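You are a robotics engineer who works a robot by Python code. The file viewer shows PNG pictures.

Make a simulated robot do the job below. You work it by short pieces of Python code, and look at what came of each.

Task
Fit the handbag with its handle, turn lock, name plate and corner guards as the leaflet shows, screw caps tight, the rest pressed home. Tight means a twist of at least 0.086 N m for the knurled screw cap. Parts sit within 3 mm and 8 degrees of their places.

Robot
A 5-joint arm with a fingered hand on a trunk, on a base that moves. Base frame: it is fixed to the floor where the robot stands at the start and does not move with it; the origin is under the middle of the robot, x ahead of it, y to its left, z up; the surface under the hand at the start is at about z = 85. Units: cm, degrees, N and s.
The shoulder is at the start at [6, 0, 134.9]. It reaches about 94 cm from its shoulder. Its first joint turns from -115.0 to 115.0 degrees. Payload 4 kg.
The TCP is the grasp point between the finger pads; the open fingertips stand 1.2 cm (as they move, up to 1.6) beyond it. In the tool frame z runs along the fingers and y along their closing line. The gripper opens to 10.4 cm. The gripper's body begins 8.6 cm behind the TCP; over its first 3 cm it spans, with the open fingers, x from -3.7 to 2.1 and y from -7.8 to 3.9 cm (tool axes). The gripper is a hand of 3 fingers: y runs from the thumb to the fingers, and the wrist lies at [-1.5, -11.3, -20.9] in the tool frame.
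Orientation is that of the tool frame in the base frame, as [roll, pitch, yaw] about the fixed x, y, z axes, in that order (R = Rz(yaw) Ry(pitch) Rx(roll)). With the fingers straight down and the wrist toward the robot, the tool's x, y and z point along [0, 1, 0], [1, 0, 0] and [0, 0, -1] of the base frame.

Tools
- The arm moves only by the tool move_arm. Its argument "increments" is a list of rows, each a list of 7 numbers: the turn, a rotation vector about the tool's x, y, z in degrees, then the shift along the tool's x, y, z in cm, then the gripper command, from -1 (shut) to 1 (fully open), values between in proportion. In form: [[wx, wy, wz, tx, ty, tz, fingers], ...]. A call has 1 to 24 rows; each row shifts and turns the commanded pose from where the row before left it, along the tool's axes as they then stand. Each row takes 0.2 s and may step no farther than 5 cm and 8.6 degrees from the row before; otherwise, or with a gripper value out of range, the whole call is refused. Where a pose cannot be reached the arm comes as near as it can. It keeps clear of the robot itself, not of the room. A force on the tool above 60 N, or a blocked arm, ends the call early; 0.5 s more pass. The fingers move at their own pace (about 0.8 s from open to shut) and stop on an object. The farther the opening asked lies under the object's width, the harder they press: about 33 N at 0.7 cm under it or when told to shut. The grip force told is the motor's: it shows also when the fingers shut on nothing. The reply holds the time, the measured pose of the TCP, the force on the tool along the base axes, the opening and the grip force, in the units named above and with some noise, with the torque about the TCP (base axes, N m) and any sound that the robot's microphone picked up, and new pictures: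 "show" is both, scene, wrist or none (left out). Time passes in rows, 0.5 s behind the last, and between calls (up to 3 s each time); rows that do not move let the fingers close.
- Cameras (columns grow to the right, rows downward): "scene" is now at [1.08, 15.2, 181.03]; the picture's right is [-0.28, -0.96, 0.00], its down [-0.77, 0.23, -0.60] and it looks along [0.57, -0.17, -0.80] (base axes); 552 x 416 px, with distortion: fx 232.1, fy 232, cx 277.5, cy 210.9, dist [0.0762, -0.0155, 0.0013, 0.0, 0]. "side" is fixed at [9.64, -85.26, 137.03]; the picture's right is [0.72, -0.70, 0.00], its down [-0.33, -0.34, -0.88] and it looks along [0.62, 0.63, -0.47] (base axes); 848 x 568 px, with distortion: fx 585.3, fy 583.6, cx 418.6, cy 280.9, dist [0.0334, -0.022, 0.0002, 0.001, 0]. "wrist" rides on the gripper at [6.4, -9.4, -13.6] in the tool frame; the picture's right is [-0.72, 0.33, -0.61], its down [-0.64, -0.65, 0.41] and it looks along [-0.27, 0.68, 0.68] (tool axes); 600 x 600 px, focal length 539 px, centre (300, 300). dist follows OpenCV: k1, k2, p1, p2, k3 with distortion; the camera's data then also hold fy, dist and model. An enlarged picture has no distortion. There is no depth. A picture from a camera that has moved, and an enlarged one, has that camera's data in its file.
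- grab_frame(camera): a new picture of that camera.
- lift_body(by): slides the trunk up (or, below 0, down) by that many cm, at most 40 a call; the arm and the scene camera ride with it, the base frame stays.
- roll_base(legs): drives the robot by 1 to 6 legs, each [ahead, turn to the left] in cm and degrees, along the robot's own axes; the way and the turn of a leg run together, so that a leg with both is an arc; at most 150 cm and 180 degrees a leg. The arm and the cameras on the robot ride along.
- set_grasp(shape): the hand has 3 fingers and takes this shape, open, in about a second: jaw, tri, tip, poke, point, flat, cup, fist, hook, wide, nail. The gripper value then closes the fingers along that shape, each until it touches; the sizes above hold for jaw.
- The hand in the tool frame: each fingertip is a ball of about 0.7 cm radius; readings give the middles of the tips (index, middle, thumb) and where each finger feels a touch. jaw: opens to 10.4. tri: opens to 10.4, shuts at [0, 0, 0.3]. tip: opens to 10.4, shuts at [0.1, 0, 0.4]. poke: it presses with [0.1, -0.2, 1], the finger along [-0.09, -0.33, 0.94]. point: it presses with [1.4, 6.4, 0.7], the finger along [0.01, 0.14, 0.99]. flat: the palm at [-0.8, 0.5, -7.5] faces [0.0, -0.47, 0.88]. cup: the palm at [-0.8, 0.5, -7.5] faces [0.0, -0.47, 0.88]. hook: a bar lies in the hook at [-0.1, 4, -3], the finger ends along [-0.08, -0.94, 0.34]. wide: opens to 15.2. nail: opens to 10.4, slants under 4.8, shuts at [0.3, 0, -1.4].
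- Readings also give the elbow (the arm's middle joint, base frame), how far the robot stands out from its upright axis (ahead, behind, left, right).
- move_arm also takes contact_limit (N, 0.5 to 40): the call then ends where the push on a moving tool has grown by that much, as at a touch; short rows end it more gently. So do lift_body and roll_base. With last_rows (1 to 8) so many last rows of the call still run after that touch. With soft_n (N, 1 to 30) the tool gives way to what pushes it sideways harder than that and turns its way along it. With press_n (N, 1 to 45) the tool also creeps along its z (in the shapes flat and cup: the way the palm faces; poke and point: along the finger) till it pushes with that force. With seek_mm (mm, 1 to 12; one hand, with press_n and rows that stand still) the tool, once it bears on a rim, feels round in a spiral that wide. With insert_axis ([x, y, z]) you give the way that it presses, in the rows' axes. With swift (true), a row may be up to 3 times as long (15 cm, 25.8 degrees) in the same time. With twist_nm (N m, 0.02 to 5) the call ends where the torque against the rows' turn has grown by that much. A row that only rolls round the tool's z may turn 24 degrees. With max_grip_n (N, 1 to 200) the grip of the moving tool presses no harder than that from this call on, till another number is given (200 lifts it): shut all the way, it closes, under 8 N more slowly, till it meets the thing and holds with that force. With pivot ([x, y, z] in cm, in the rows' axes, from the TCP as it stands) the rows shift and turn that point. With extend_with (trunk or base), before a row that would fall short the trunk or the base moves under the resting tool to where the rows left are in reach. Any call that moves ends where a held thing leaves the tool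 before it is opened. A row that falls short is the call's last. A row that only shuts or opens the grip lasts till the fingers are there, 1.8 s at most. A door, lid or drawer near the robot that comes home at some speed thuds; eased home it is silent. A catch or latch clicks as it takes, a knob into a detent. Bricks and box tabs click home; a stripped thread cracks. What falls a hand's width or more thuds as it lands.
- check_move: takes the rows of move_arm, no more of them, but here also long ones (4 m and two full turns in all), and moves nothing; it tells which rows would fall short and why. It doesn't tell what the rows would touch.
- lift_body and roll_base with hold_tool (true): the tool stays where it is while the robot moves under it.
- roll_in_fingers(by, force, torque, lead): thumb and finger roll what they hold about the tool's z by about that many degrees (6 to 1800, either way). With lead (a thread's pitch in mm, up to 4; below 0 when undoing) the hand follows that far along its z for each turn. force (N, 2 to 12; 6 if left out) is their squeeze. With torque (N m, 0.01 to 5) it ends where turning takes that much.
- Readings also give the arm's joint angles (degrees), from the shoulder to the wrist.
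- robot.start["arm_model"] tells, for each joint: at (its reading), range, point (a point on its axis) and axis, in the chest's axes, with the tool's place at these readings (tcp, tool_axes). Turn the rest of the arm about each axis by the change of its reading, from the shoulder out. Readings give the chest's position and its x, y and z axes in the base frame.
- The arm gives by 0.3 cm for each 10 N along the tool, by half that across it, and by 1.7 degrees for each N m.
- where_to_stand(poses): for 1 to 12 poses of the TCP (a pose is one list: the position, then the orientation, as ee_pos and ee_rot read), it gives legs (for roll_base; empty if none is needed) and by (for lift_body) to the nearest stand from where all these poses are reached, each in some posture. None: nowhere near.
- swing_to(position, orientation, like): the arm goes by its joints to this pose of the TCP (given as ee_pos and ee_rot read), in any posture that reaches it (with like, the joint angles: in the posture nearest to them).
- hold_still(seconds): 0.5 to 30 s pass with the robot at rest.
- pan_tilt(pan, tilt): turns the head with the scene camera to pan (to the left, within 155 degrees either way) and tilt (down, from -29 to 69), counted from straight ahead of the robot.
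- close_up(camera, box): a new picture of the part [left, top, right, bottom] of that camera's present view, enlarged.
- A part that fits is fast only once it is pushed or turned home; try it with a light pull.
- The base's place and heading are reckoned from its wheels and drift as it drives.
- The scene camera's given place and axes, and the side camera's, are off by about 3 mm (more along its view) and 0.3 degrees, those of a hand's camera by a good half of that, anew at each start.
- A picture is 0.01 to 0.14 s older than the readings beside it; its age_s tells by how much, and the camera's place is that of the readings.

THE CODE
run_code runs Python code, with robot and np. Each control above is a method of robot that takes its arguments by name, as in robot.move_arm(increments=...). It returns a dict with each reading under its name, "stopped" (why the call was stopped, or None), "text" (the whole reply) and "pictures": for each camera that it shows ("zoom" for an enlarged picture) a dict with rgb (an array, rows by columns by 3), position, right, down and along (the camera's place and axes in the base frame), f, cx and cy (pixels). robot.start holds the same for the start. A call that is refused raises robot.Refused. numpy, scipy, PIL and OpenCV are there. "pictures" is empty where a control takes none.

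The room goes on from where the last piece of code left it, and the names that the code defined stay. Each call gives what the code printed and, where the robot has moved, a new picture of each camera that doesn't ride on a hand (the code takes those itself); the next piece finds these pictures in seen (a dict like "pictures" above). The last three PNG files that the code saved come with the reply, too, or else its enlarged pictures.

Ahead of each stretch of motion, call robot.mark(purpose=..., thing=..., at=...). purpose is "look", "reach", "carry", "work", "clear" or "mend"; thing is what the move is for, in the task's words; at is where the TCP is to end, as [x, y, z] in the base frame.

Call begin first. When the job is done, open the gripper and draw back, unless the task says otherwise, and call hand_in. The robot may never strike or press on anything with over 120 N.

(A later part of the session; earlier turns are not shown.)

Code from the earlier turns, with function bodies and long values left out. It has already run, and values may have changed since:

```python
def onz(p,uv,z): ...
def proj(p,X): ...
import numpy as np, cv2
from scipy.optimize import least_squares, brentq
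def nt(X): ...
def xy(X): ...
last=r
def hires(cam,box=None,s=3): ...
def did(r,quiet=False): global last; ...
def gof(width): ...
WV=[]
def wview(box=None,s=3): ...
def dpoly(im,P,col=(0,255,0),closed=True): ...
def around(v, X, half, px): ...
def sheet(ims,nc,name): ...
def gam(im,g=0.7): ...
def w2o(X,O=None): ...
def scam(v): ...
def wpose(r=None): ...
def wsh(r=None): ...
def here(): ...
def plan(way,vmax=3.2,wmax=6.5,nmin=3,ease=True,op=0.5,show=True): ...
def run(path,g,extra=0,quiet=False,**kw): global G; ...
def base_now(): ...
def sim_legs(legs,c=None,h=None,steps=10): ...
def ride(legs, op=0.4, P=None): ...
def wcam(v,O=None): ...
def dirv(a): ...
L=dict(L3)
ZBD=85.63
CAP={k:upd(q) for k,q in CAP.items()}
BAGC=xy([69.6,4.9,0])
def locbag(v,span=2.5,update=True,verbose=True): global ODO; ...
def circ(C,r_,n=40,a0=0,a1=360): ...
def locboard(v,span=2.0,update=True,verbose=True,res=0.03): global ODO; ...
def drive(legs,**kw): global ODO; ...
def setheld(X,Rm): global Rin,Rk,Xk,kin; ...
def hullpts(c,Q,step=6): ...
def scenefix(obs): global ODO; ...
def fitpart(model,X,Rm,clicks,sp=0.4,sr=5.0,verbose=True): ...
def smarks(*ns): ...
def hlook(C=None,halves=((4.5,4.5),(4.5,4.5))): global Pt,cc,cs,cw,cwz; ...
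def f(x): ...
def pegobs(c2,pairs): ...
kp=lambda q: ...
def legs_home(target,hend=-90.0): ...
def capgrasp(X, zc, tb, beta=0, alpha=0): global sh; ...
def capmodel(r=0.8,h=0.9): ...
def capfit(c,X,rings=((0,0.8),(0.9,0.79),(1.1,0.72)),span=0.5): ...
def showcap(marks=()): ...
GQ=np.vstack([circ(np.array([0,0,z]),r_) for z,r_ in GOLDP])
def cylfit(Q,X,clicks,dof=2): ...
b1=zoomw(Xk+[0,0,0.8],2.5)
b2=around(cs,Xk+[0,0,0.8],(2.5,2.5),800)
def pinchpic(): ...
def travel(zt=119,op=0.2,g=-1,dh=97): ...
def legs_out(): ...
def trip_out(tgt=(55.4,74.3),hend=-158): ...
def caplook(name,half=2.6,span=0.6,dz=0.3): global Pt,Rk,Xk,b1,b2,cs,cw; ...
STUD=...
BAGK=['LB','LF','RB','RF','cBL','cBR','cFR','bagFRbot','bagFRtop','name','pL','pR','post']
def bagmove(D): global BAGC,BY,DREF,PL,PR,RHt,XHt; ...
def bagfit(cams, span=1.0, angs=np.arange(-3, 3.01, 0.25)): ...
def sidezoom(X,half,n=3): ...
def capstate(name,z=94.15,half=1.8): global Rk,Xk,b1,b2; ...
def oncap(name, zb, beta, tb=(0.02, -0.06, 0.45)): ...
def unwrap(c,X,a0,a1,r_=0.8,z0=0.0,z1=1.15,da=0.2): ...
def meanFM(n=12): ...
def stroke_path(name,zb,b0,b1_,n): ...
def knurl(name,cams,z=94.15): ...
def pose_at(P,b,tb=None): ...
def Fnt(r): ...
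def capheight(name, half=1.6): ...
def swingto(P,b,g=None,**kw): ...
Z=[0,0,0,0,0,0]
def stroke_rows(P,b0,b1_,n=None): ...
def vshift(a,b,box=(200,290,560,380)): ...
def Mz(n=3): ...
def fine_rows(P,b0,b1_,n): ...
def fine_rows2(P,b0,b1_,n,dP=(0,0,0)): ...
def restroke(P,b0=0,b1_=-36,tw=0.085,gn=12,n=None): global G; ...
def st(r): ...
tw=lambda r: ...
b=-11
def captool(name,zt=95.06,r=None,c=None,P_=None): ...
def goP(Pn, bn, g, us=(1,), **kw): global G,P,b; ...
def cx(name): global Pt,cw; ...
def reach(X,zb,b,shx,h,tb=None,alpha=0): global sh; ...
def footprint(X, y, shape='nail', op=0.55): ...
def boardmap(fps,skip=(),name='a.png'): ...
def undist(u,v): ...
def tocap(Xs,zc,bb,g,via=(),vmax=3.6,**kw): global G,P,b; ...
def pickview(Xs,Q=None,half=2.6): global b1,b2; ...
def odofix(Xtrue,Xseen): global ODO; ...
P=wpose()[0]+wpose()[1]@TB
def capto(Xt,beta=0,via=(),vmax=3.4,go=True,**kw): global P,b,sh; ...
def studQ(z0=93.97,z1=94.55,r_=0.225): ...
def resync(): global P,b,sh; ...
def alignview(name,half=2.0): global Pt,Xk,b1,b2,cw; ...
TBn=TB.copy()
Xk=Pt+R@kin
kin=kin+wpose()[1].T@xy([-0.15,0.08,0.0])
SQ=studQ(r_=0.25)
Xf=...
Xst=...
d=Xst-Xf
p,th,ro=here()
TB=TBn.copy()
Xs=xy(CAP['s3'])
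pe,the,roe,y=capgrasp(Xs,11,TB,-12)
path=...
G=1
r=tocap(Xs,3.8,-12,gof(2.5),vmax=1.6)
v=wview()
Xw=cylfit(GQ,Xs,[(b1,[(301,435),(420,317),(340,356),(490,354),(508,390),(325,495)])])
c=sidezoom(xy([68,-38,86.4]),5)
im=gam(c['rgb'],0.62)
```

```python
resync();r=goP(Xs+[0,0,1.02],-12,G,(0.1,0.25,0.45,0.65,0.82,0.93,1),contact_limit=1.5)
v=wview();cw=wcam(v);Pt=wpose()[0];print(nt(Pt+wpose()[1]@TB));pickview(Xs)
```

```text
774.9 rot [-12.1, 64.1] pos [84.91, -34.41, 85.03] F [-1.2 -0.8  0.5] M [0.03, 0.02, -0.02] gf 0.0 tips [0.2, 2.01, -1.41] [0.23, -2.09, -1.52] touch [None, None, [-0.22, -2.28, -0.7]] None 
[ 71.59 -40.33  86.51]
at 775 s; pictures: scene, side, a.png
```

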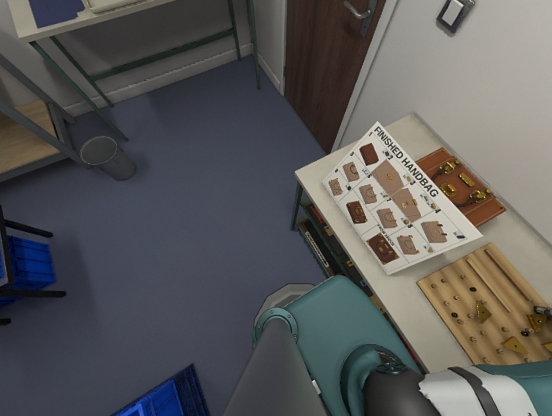

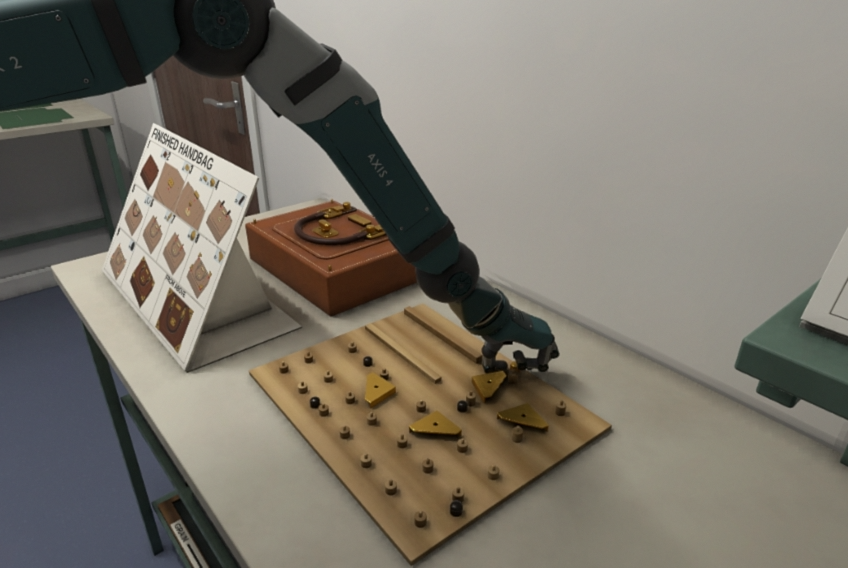

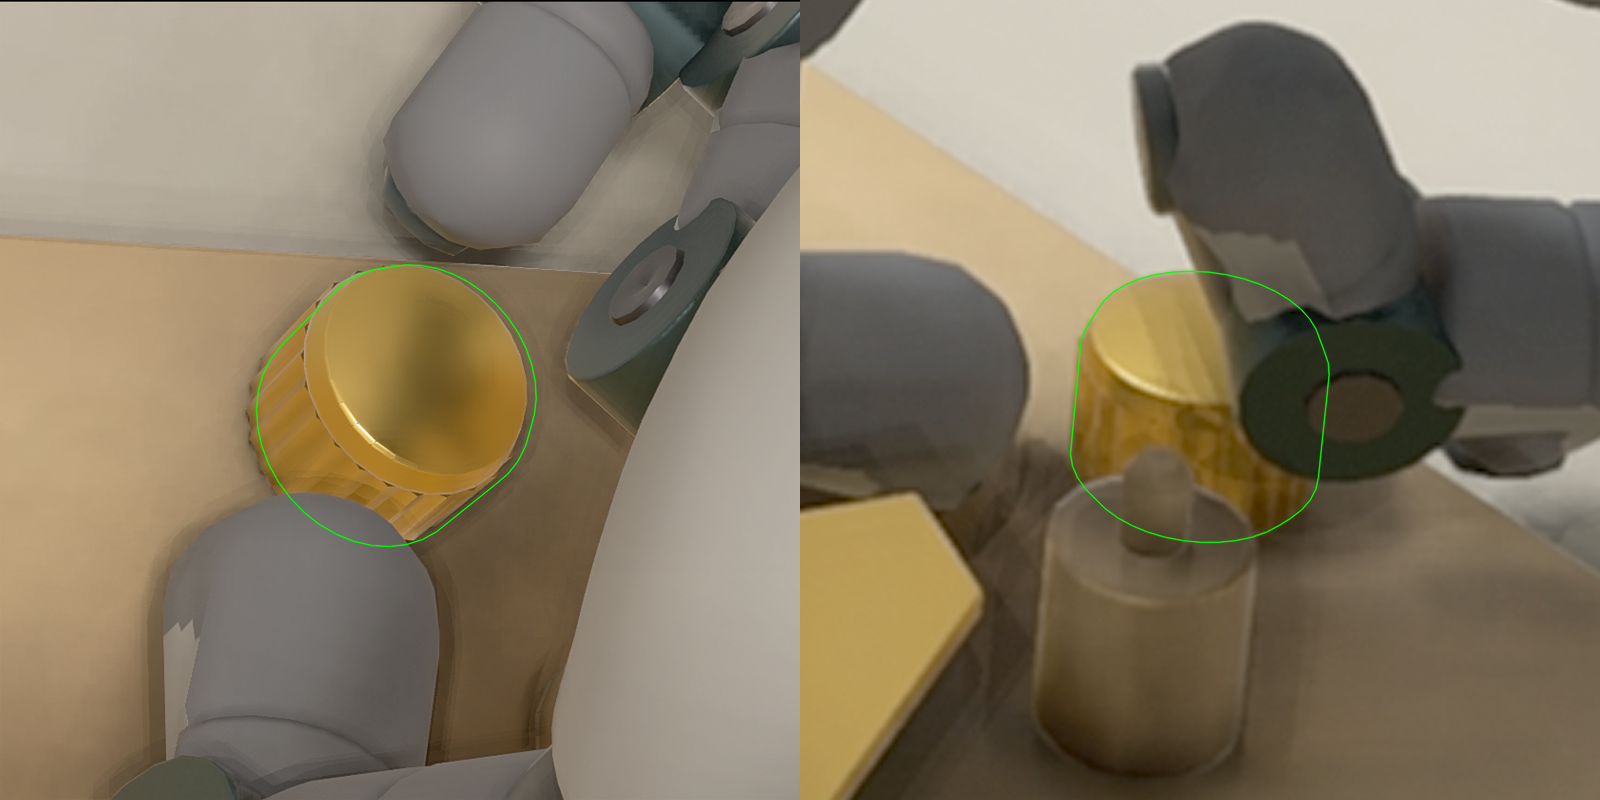

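```python
resync();r=goP(P+xy([-0.1,-0.02,0.2]),b,G)
r=did(robot.move_arm(increments=[Z+[-1]],max_grip_n=5),True);G=-1;st(r);p,R=wpose();Rin=R.T.copy();kin=np.array([0.27,-0.17,-1.42]);kin=kin+R.T@[0,0,-1]*((p+R@kin)[2]-ZBD);print(kin,(p+R@TB)[2]-ZBD)
robot.mark(purpose='carry',thing='knurled screw cap',at=[float(x) for x in w2o(np.r_[STUD['LF'][:2],93.8])])
r=goP(P+[0,0,3.0],b,-1,(0.12,0.4,1))
v=wview();cw=wcam(v);Pt,R=wpose();Xk=Pt+R@kin;pickview(Xk)
print(base_now())
```

```text
775.4 rot [-12.1, 64.1] pos [84.76, -34.46, 85.34] F [-0.   0.4  0. ] M [0.0, 0.02, 0.04] gf 0.0 tips [0.2, 2.01, -1.41] [0.23, -2.09, -1.52] touch None None 
776.7 rot [-12.1, 64.1] pos [84.76, -34.45, 85.32] F [-0.1  0.2 -0.2] M [-0.01, 0.02, -0.03] gf 5.3 tips [0.29, 1.08, -1.36] [0.23, -1.41, -1.5] touch [[0.21, 0.58, -1.22], None, [0.2, -0.97, -1.49]] None 
[ 0.04 -0.17 -0.34] 1.106337277855161
777.8 rot [-12.1, 64.1] pos [84.7, -34.42, 88.42] F [-0.1 -0.8 -0.1] M [0.01, 0.03, -0.02] gf 4.7 tips [0.27, 1.11, -1.28] [0.19, -1.43, -1.5] touch [[0.25, 0.52, -1.17], None, [0.19, -0.88, -1.29]] None 
(array([  0.78, -20.69]), np.float64(0.9629403890142996))
at 778 s; pictures: scene, side, a.png
```

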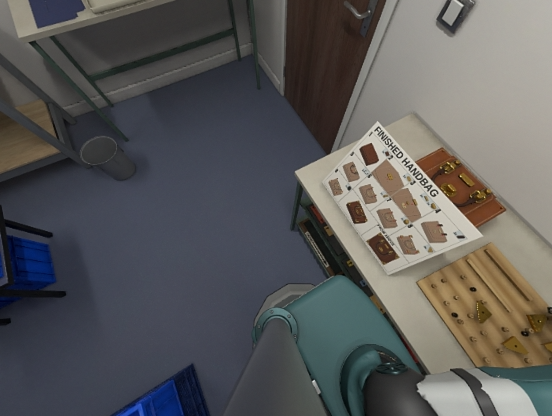

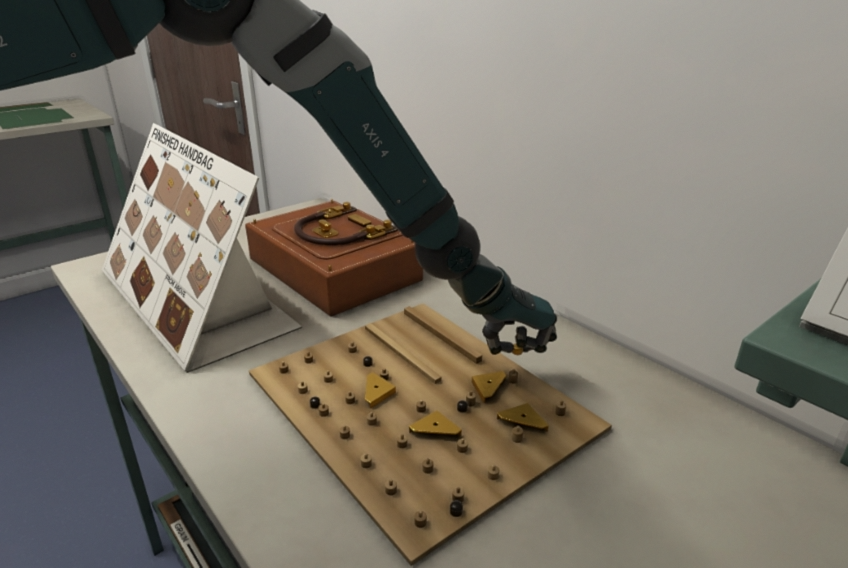

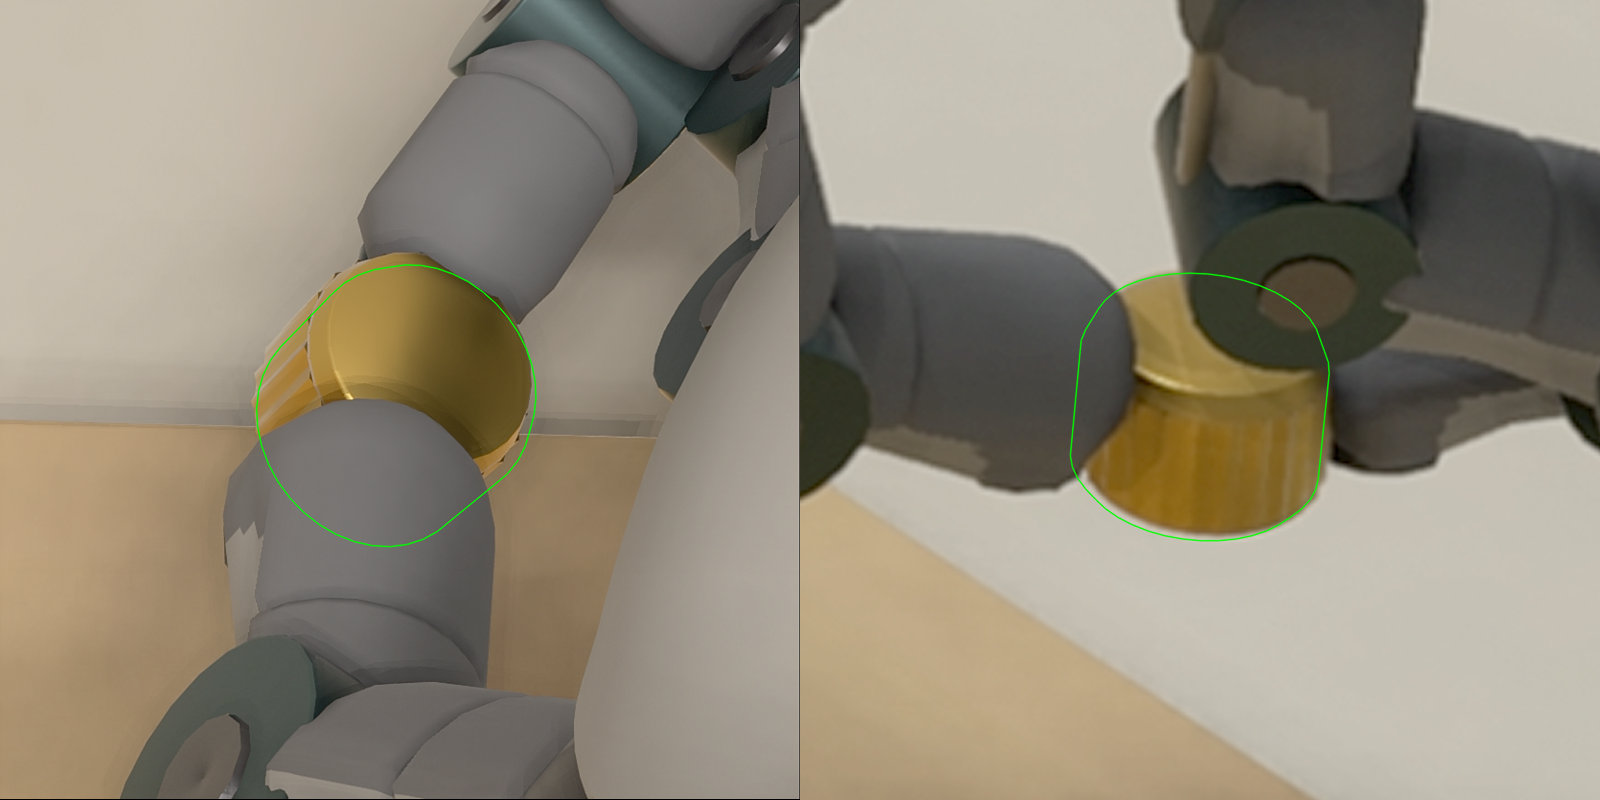

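```python
sh,h=wsh();p,th,ro=here();pc=sh+dirv(h-65)*45;pc[2]=119
path=plan([(p+xy([-3,0,5]),th,ro),(xy([48,-52,110]),th,ro),(pc,th,ro)],vmax=3.8,op=0.2)
c0,h0=base_now();s=least_squares(lambda x:sim_legs([[-11.5,x[1]-h0],[x[0],90-x[1]]])[-1][0]-[-6.5,41.5],[70,90])
legs=[[-11.5,s.x[1]-h0],[s.x[0],90-s.x[1]],[56.5,-90]];ride(legs+[[27,-15]],0.2,path[-1])
cs=scam(hires('side',[700,250,848,430],2));print([nt(onz(cs,np.array(u),z)).round(0) for u,z in (((75,215),100),((75,215),110))])
```

```text
rows 19 clear {'fore': 22.3, 'upper': 29.5, 'hand': 25.8, 'cam': 22.7, 'tip': 35.2, 'fing': 32.2} qmin [20. -1. 83. -7. 19. 35.] qmax [ 68.3  63.6 132.2   9.9  19.5  56.9]
legs [[-11.5, 89.0], [69.6, 0.0], [56.5, -90.0], [27.0, -15.0]] end base [56.18 73.97] -15.0 tcp [ 69.79  28.1  119.  ] clear {'fore': 26.7, 'upper': 38.2, 'hand': 13.4, 'cam': 25.2, 'tip': 7.4, 'fing': 10.0}
[array([ 61., -39., 100.]), array([ 49., -51., 110.])]
at 778 s; pictures: 4169_zoom.png
```

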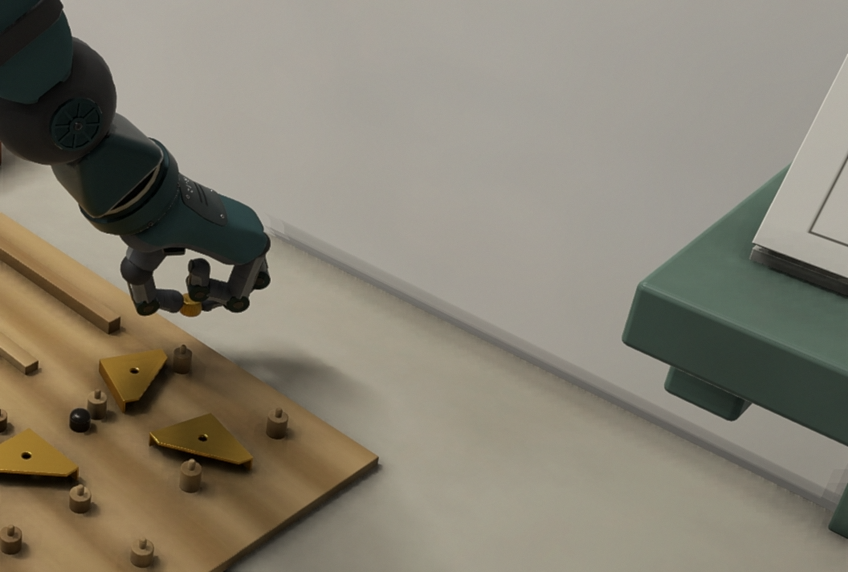

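```python
for z in (95,105,115,125): print(nt(onz(cs,np.array((637,285)),z)).round(0))
W_=np.array([nt(q[0]) for q in path]);print(W_[::3].round(0))
```

```text
[ 89. -63.  95.]
[ 71. -68. 105.]
[ 54. -73. 115.]
[ 37. -78. 125.]
[[ 71. -40.  90.]
 [ 65. -41.  97.]
 [ 58. -45. 103.]
 [ 50. -51. 109.]
 [ 42. -55. 113.]
 [ 33. -58. 117.]
 [ 26. -61. 119.]]
at 778 s; pictures: none, as the robot has not moved
```

```python
r=run(path,-1)
if not r['stopped']:
    r=drive(legs);st(r)
    v=wview();cw=wcam(v);c=around(cw,BAGC,(17,17),1000);im=gam(c['rgb'],0.7)
    for k in ('RF','RB','LB'): dpoly(im,hullpts(c,GQ+np.r_[STUD[k][:2],94.1])[2],(0,255,0))
    for k in ('cBL','cBR','cFR'): dpoly(im,proj(c,circ(L[k],0.3)),(0,255,255))
    sheet([im],1,'a.png')
```

```text
t 782.1 pos [43.1, -61.27, 119.02] rot [-179.9, -12.3, 15.6] F [-0.1, -0.2, -0.9] M [0.0, -0.01, -0.03] w 0.95 gf 5.0 stop None
  q [68.2, -1.0, 0.0, 132.8, 0.0, 9.6, 19.9] base [11.68, -25.78, 9.6] chest [11.84, -25.59, 125.92] 9.59 tips [[0.27, 1.11, -1.28], [-0.84, -0.29, -5.7], [0.19, -1.43, -1.5]] {'touch': [[0.23, 0.57, -1.15], None, [0.19, -0.89, -1.33]], "joints allow a turn about the tool's z of": [0.0, 0.0], 'stops so far': 3}
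  nt [ 26.37 -60.65 118.98] err [-0.11  0.4  -0.02] rot err [ 0.25 -0.21 -0.22]
t 794.0 pos [58.88, 38.3, 118.88] rot [-180.0, -12.4, 14.3] F [0.0, 0.3, 0.3] M [0.01, -0.02, 0.02] w 0.95 gf 4.7 stop None
  q [68.3, -1.0, 0.0, 132.8, 0.0, 9.5, 20.2] base [28.2, 74.72, 8.6] chest [28.07, 74.49, 125.94] 8.65 tips [[0.27, 1.11, -1.28], [-0.84, -0.29, -5.7], [0.19, -1.43, -1.5]] {'touch': [[0.19, 0.71, -1.36], None, [0.17, -0.83, -1.5]], 'stops so far': 3, 'cut short': 'leg 3'}
  base [32.6  78.25] 0.009675358532383882 tcp [ 57.58  37.81 118.93]
794.0 rot [-12.4, 14.3] pos [58.88, 38.3, 118.88] F [0.  0.3 0.3] M [0.01, -0.02, 0.02] gf 4.7 tips [0.27, 1.11, -1.28] [0.19, -1.43, -1.5] touch [[0.19, 0.71, -1.36], None, [0.17, -0.83, -1.5]] None
at 794 s; pictures: scene, side, a.png
```

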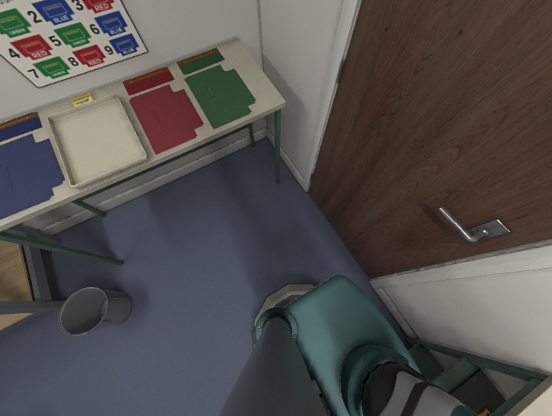

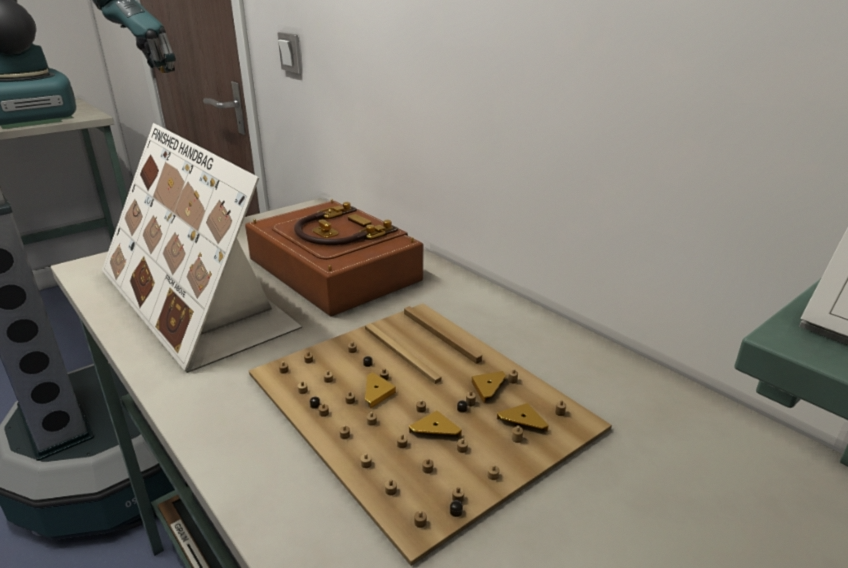

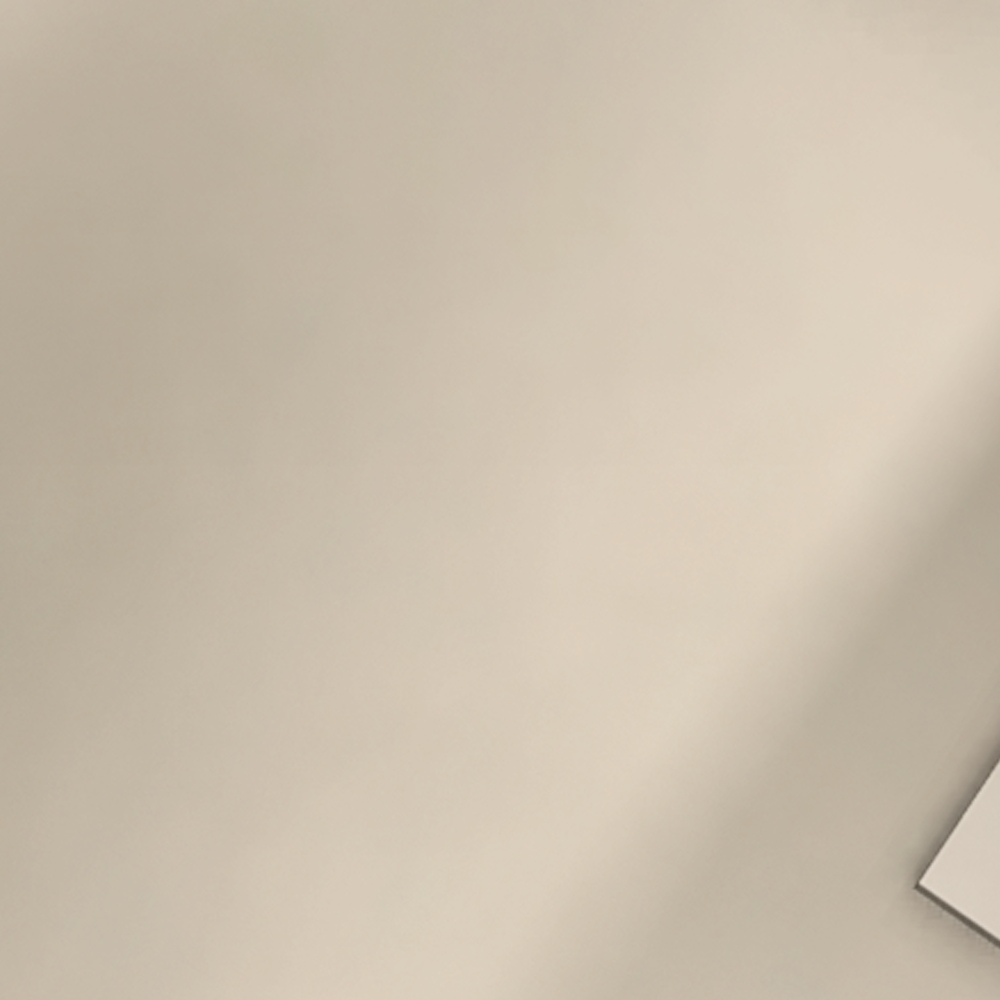

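```python
c=around(cw,np.r_[BAGC[:2],93.3],(17,17),1000);im=gam(c['rgb'],0.7)
for k in ('RF','RB','LB'): dpoly(im,hullpts(c,GQ+np.r_[STUD[k][:2],94.1])[2],(0,255,0))
for k in ('cBL','cBR','cFR'): dpoly(im,proj(c,circ(L[k],0.3)),(0,255,255))
sheet([im],1,'a.png');print({k:proj(c,L[k]).round() for k in ('cBL','cBR','cFR')})
```

```text
{'cBL': array([ 10., 525.]), 'cBR': array([489., 183.]), 'cFR': array([853., 461.])}
at 794 s; pictures: a.png
```

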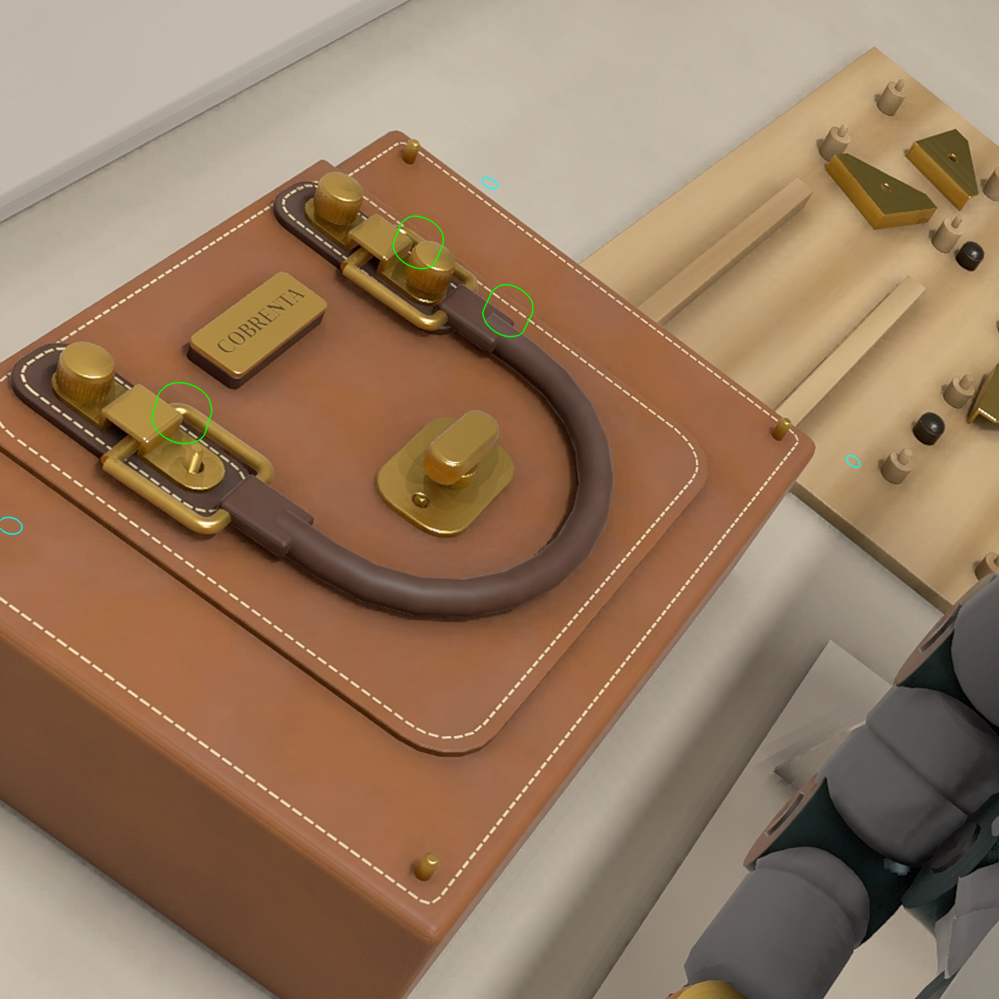

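```python
top=lambda k,z:np.r_[STUD[k][:2],z]
scenefix([(c,L['cBR'],(413,143)),(c,L['cFR'],(785,422)),(c,top('LF',94.68),(194,446)),(c,top('LB',95.13),(87,360)),(c,top('RB',95.33),(341,188)),(c,top('RF',95.33),(431,256))])
cw,Pt=locbag(v,0.8);print(base_now())
c2=around(cw,xy([60.6,18.4,93.5]),(1.5,1.5),600);im=gam(c2['rgb'],0.7);L['cFL']=L['cFR']+L['cBL']-L['cBR'];dpoly(im,hullpts(c2,studQ(93.0,93.8,0.22)+np.r_[L['cFL'][:2],0])[2],(0,255,0));sheet([im],1,'a.png');print(nt(L['cFL']))
c0,h0=base_now();s=least_squares(lambda x:sim_legs([[x[0],x[1]]])[-1][0]-[55.5,74.3],[26,-15]);legs=[list(s.x)];ride(legs,0.2)
```

```text
res [0.03, 0.09, 0.12, 0.05, 0.09, 0.11] an -0.72
(array([30.62, 77.85]), np.float64(-0.7063604567032122))
locbag n 297 of 422 rms 0.011 shift [-0.26  0.01  0.04] rot [ 0.12 -0.2   0.25]
(array([30.18, 77.76]), np.float64(-0.45897397429608056))
[60.5  18.47 93.88]
legs [[25.6, -14.6]] end base [55.5 74.3] -15.1 tcp [ 69.09  28.75 118.93] clear {'fore': 26.9, 'upper': 38.3, 'hand': 13.6, 'cam': 25.4, 'tip': 7.7, 'fing': 10.0}
at 794 s; pictures: a.png
```

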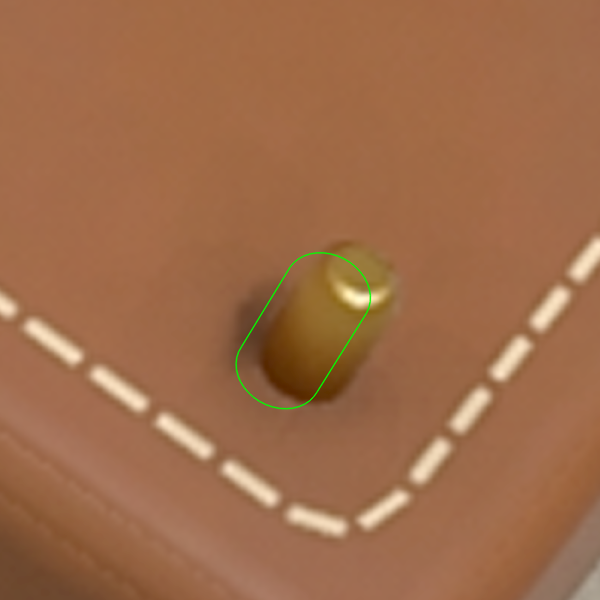

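```python
X_=cylfit(studQ(93.0,93.8,0.22),np.r_[L['cFL'][:2],0],[(c2,[(262,355),(305,403),(395,285),(355,243),(290,305),(365,352)])]);L['cFL']=np.r_[X_[:2],93.88]
if 'cFL' not in BAGK: BAGK=list(BAGK)+['cFL']
r=drive(legs);st(r)
v=wview();cw,Pt=locbag(v,2.0);print(base_now())
c=around(cw,np.r_[STUD['LF'][:2],94],(12,12),900);im=gam(c['rgb'],0.7)
for k in ('RF','RB','LB'): dpoly(im,hullpts(c,GQ+np.r_[STUD[k][:2],94.1])[2],(0,255,0))
sheet([im],1,'a.png')
Xt=np.r_[STUD['LF'][:2],95.3];capto(Xt,-12,[(73,15,101)],go=False)
```

```text
cylfit [60.42 18.34  0.  ] [-0.01 -0.03  0.01 -0.04  0.01 -0.01]
t 796.2 pos [74.23, 32.49, 118.8] rot [-180.0, -12.4, 0.1] F [-0.2, 0.0, -0.5] M [0.01, -0.01, -0.01] w 0.95 gf 4.4 stop None
  q [68.3, -0.9, 0.0, 132.9, 0.0, 9.4, 20.2] base [53.66, 74.97, -5.5] chest [53.34, 75.08, 125.84] -5.64 tips [[0.27, 1.11, -1.28], [-0.84, -0.29, -5.7], [0.19, -1.43, -1.5]] {'touch': [[0.2, 0.72, -1.29], None, [0.25, -0.77, -1.49]], 'stops so far': 3}
  base [55.85 74.25] -14.950420523948422 tcp [ 69.54  28.8  118.78]
796.2 rot [-12.4, 0.1] pos [74.23, 32.49, 118.8] F [-0.2  0.  -0.5] M [0.01, -0.01, -0.01] gf 4.4 tips [0.27, 1.11, -1.28] [0.19, -1.43, -1.5] touch [[0.2, 0.72, -1.29], None, [0.25, -0.77, -1.49]] None 
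locbag n 272 of 377 rms 0.013 shift [-0.43 -0.1   0.2 ] rot [ 0.08 -0.19 -0.12]
(array([55.52, 74.18]), np.float64(-15.066385135931826))
closing -96.3 D 50.8
rows 11 clear {'fore': 15.9, 'upper': 30.7, 'hand': 16.1, 'cam': 23.7, 'tip': 18.6, 'fing': 17.9} qmin [66.  1. 99. -9. 19. 35.] qmax [ 68.   51.2 132.1   8.1  20.2  50.8]
at 796 s; pictures: scene, side, a.png
```

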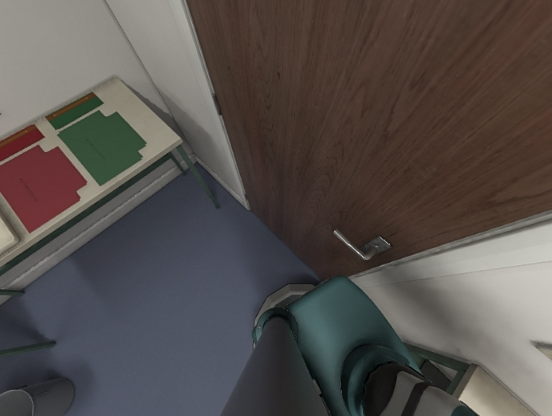

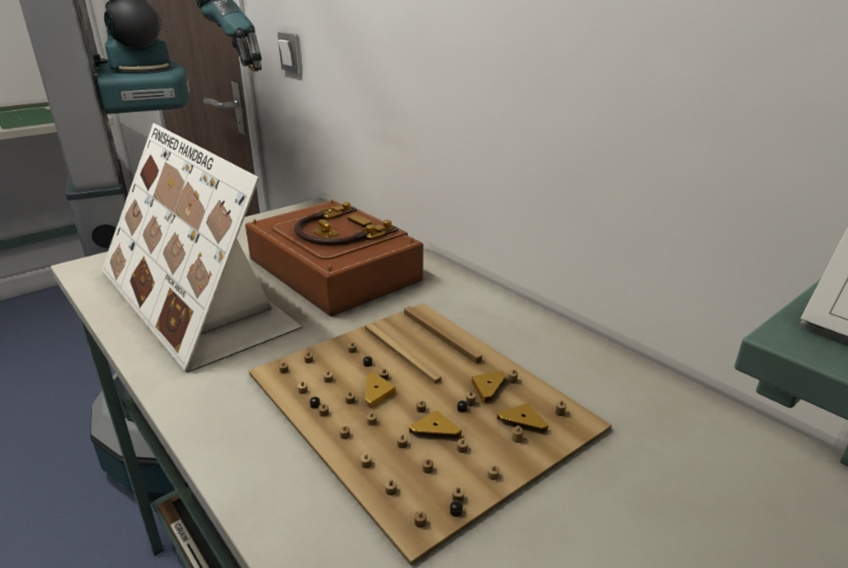

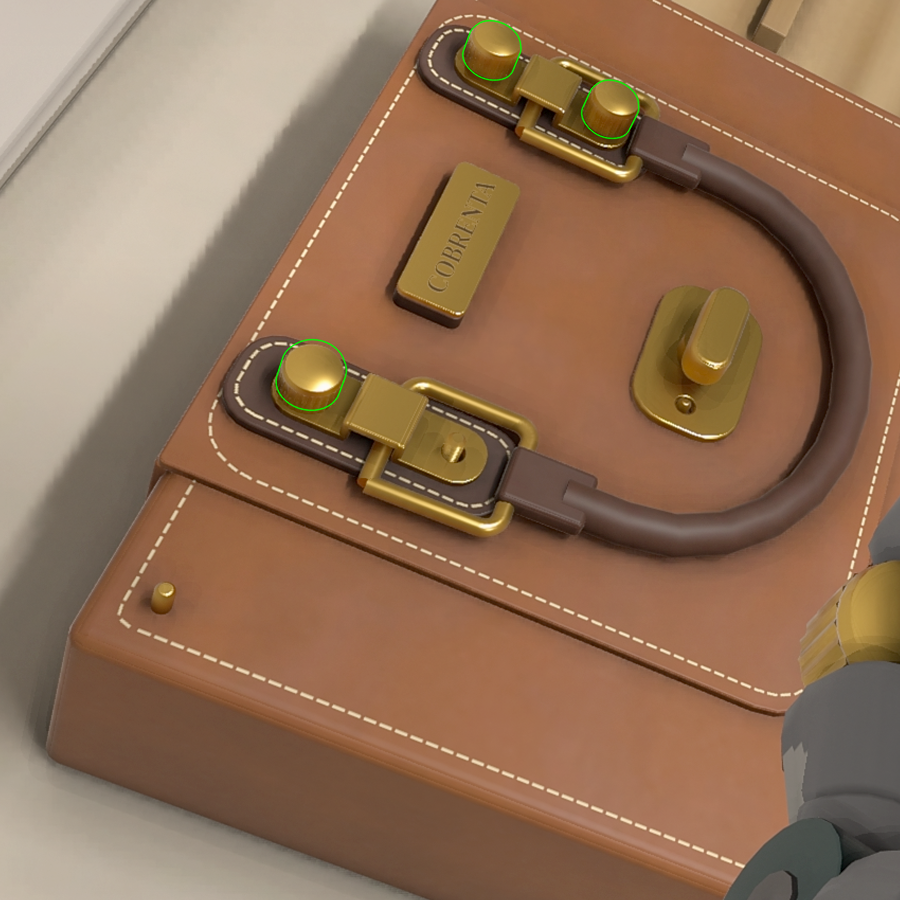

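```python
r=capto(Xt,-12,[(73,15,101)]);st(r);alignview('LF',2.2)
```

```text
closing -96.3 D 50.8
rows 11 clear {'fore': 15.9, 'upper': 30.7, 'hand': 16.1, 'cam': 23.7, 'tip': 18.6, 'fing': 17.9} qmin [66.  1. 99. -9. 19. 35.] qmax [ 68.   51.2 132.1   8.1  20.2  50.8]
t 798.7 pos [81.39, 16.29, 95.21] rot [179.8, -12.2, 2.9] F [0.1, -0.2, -0.8] M [0.0, 0.0, 0.01] w 0.95 gf 4.5 stop None
  q [65.9, 51.3, 0.0, 98.9, 0.0, -9.1, 19.6] base [53.66, 74.97, -5.5] chest [53.29, 75.08, 125.84] -5.65 tips [[0.23, 1.04, -1.41], [-0.84, -0.29, -5.7], [0.19, -1.43, -1.5]] {'touch': [[0.27, 0.74, -1.28], None, [0.17, -0.81, -1.55]], "joints allow a turn about the tool's z of": [0.0, 0.0], 'stops so far': 3}
  nt [73.58 11.56 95.18] err [-0.16 -0.09  0.22] rot err [-0.25 -0.13 -0.24]
798.7 rot [-12.2, 2.9] pos [81.39, 16.29, 95.21] F [ 0.1 -0.2 -0.8] M [0.0, 0.0, 0.01] gf 4.5 tips [0.23, 1.04, -1.41] [0.19, -1.43, -1.5] touch [[0.27, 0.74, -1.28], None, [0.17, -0.81, -1.55]] None 
locbag n 124 of 215 rms 0.016 shift [0.12 0.01 0.14] rot [ 0.18 -0.08 -0.12]
cap [73.69 11.75 95.66] stud [73.73 11.83 94.71]
at 799 s; pictures: scene, side, a.png
```

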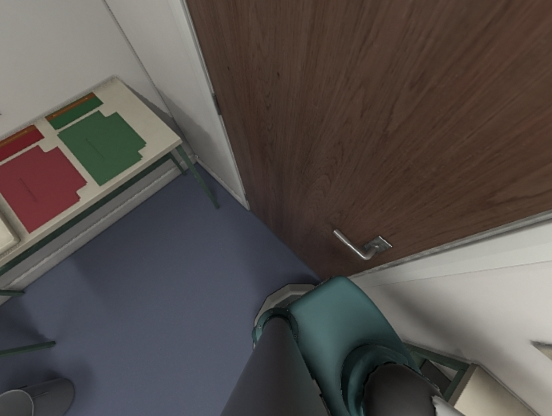

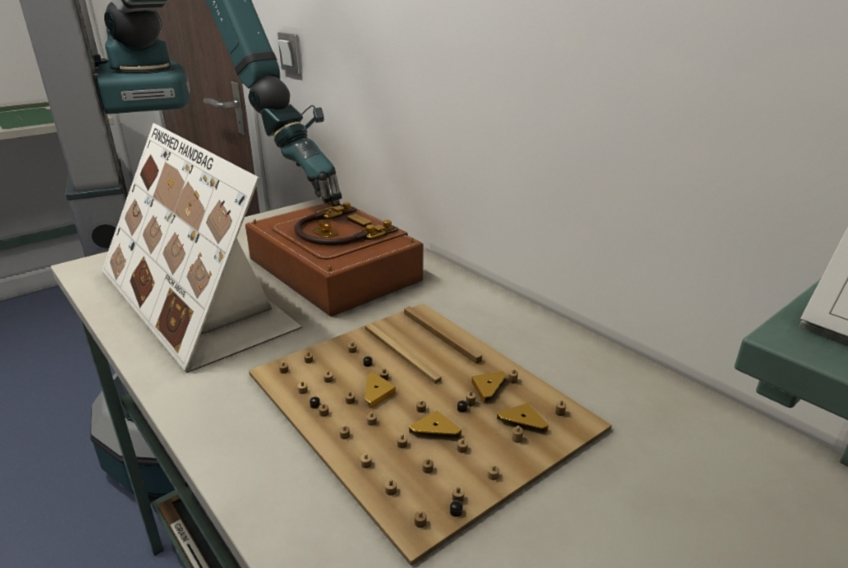

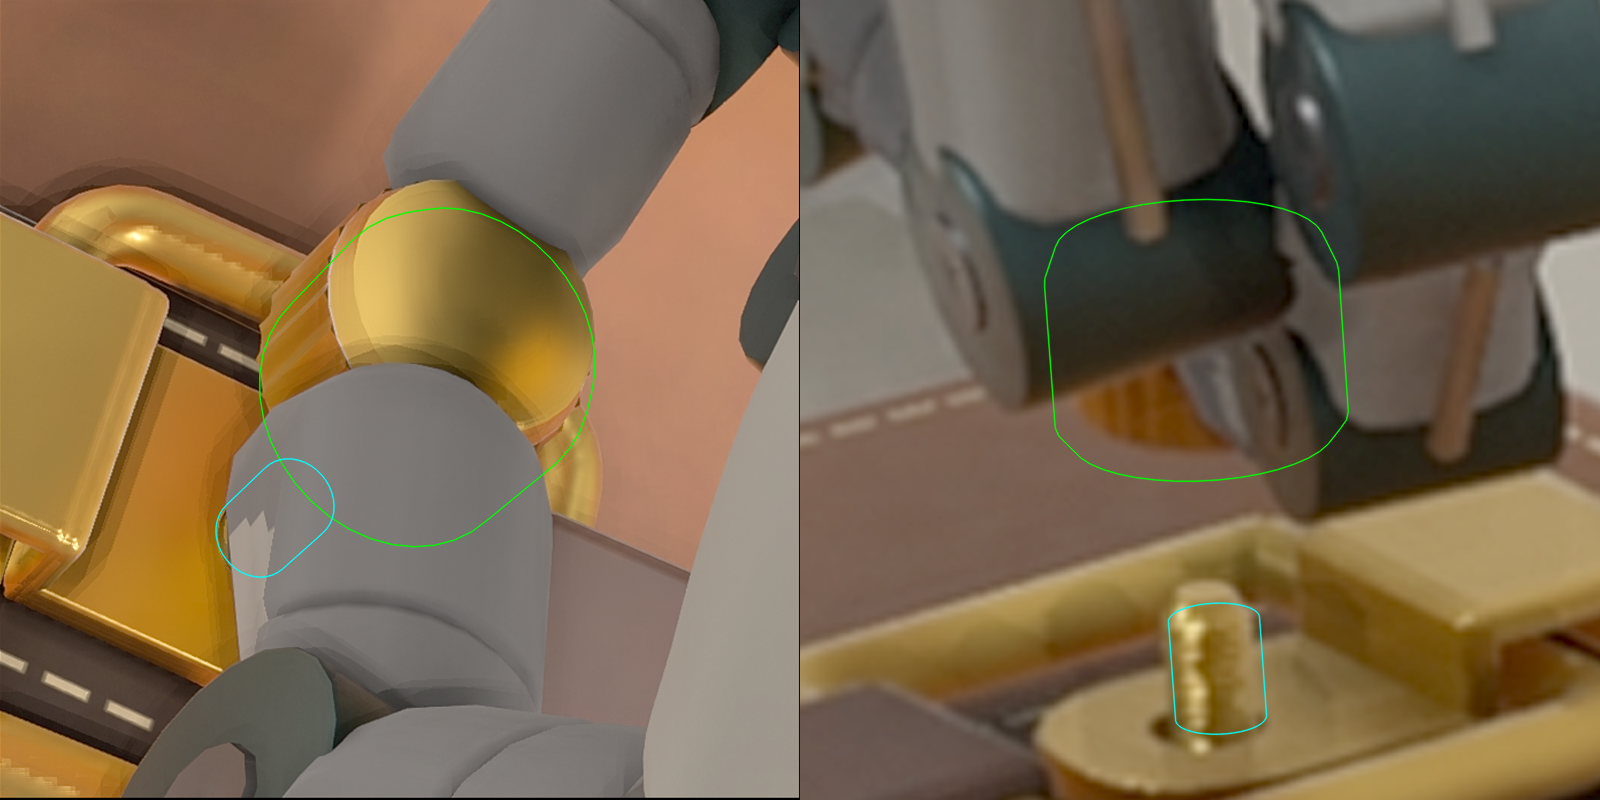

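```python
Xf=cylfit(GQ,Xk,[(b1,[(430,179),(260,335),(262,370),(290,272),(345,222),(593,320),(578,405)]),(b2,[(279,405),(300,430),(350,447),(400,451),(435,447)])],3)
c_,P_=locbag(WV[-2],0.8,update=False);c3=around(c_,np.r_[STUD['LF'][:2],94.3],(1.3,1.3),800);im=gam(c3['rgb'],0.7);dpoly(im,hullpts(c3,SQ+np.r_[STUD['LF'][:2],0])[2],(0,255,255))
ims=[im]
for c in (b1,b2):
    im=gam(c['rgb'],0.62);dpoly(im,hullpts(c,GQ+Xf)[2],(0,255,0));ims.append(im)
sheet(ims,3,'a.png')
```

```text
cylfit [73.79 11.69 95.83] [ 0.   -0.    0.01 -0.01  0.02  0.01  0.01  0.01 -0.01 -0.01 -0.    0.01]
locbag n 272 of 392 rms 0.013 shift [-0.16 -0.02  0.19] rot [ 0.07 -0.19  0.13]
at 799 s; pictures: none, as the robot has not moved
```

```python
sheet(ims[:1],1,'c.png');sheet(ims[1:],2,'b.png')
```

```text
at 799 s; pictures: c.png, b.png
```

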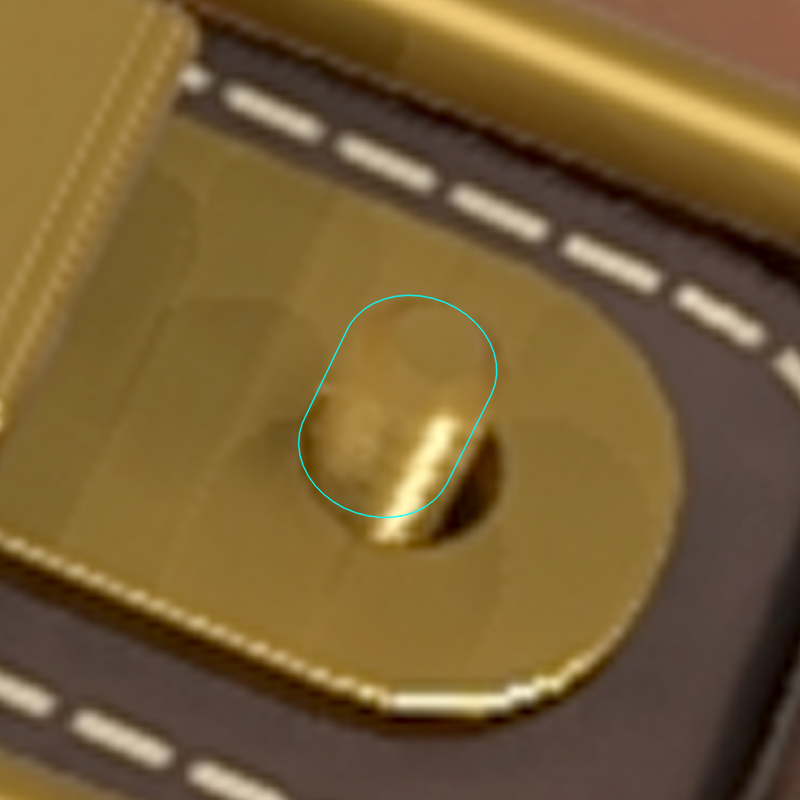

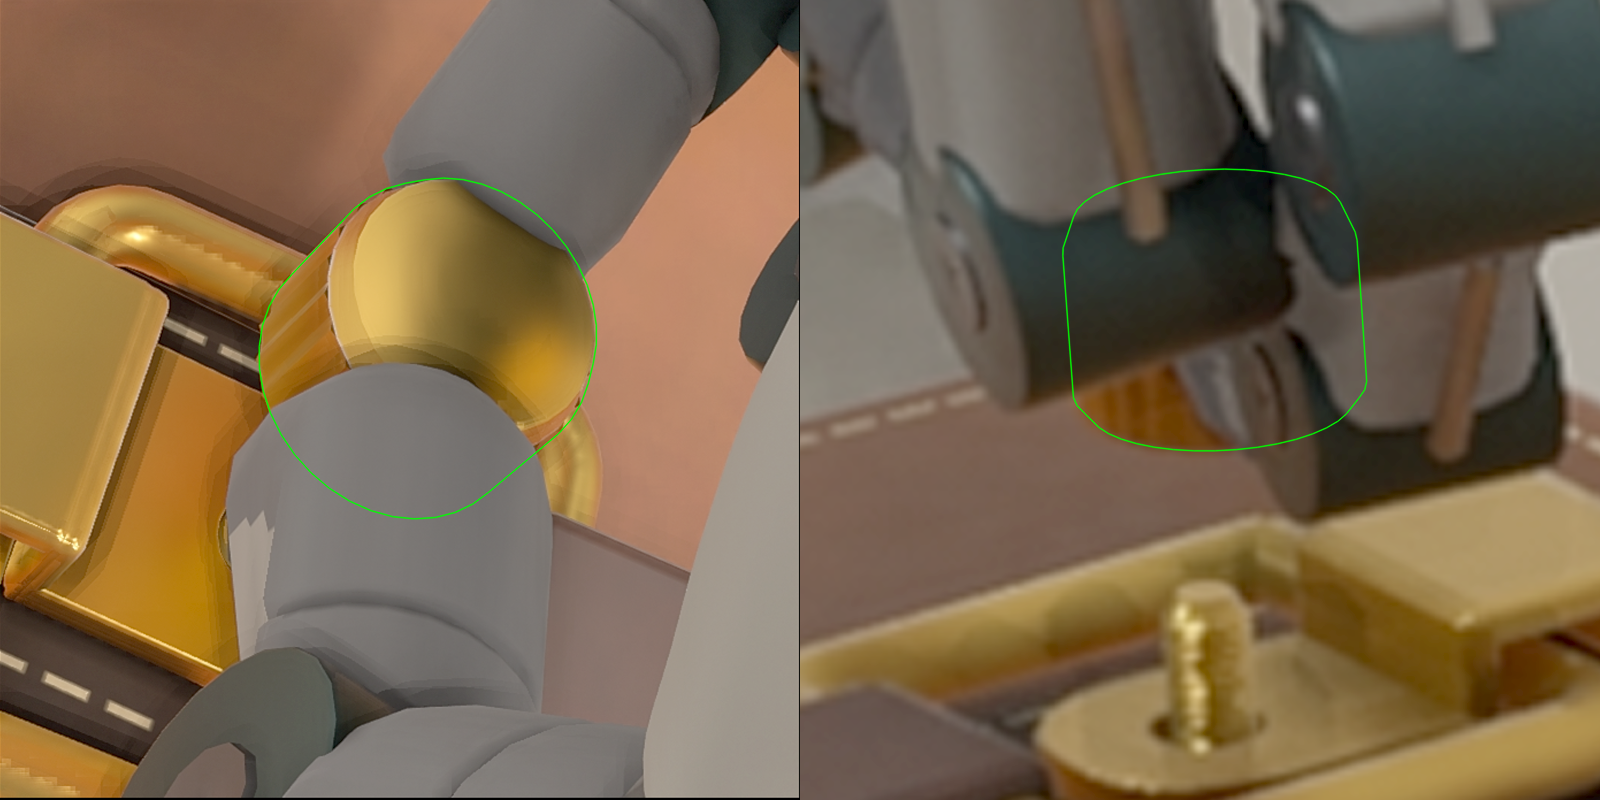

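```python
STUD['LF'][:2]=xy([73.705,11.855,0])[:2];setheld(Xf,np.eye(3));print(kin)
resync();d=STUD['LF']-Xf;d[2]=94.95-Xf[2];r=goP(P+d,b,-1,(0.35,0.7,1));alignview('LF',2.0)
```

```text
[ 0.17 -0.13 -0.48]
799.7 rot [-12.2, 2.9] pos [81.56, 16.5, 94.12] F [ 0.6 -0.2 -0.4] M [0.0, 0.02, 0.01] gf 5.0 tips [0.23, 1.04, -1.41] [0.19, -1.43, -1.5] touch [[0.2, 0.72, -1.23], None, [0.2, -0.8, -1.48]] None 
locbag n 115 of 210 rms 0.013 shift [-0.09  0.02  0.15] rot [ 0.09 -0.06  0.03]
cap [73.8  11.85 94.78] stud [73.7  11.85 94.71]
at 800 s; pictures: scene, side, a.png
```

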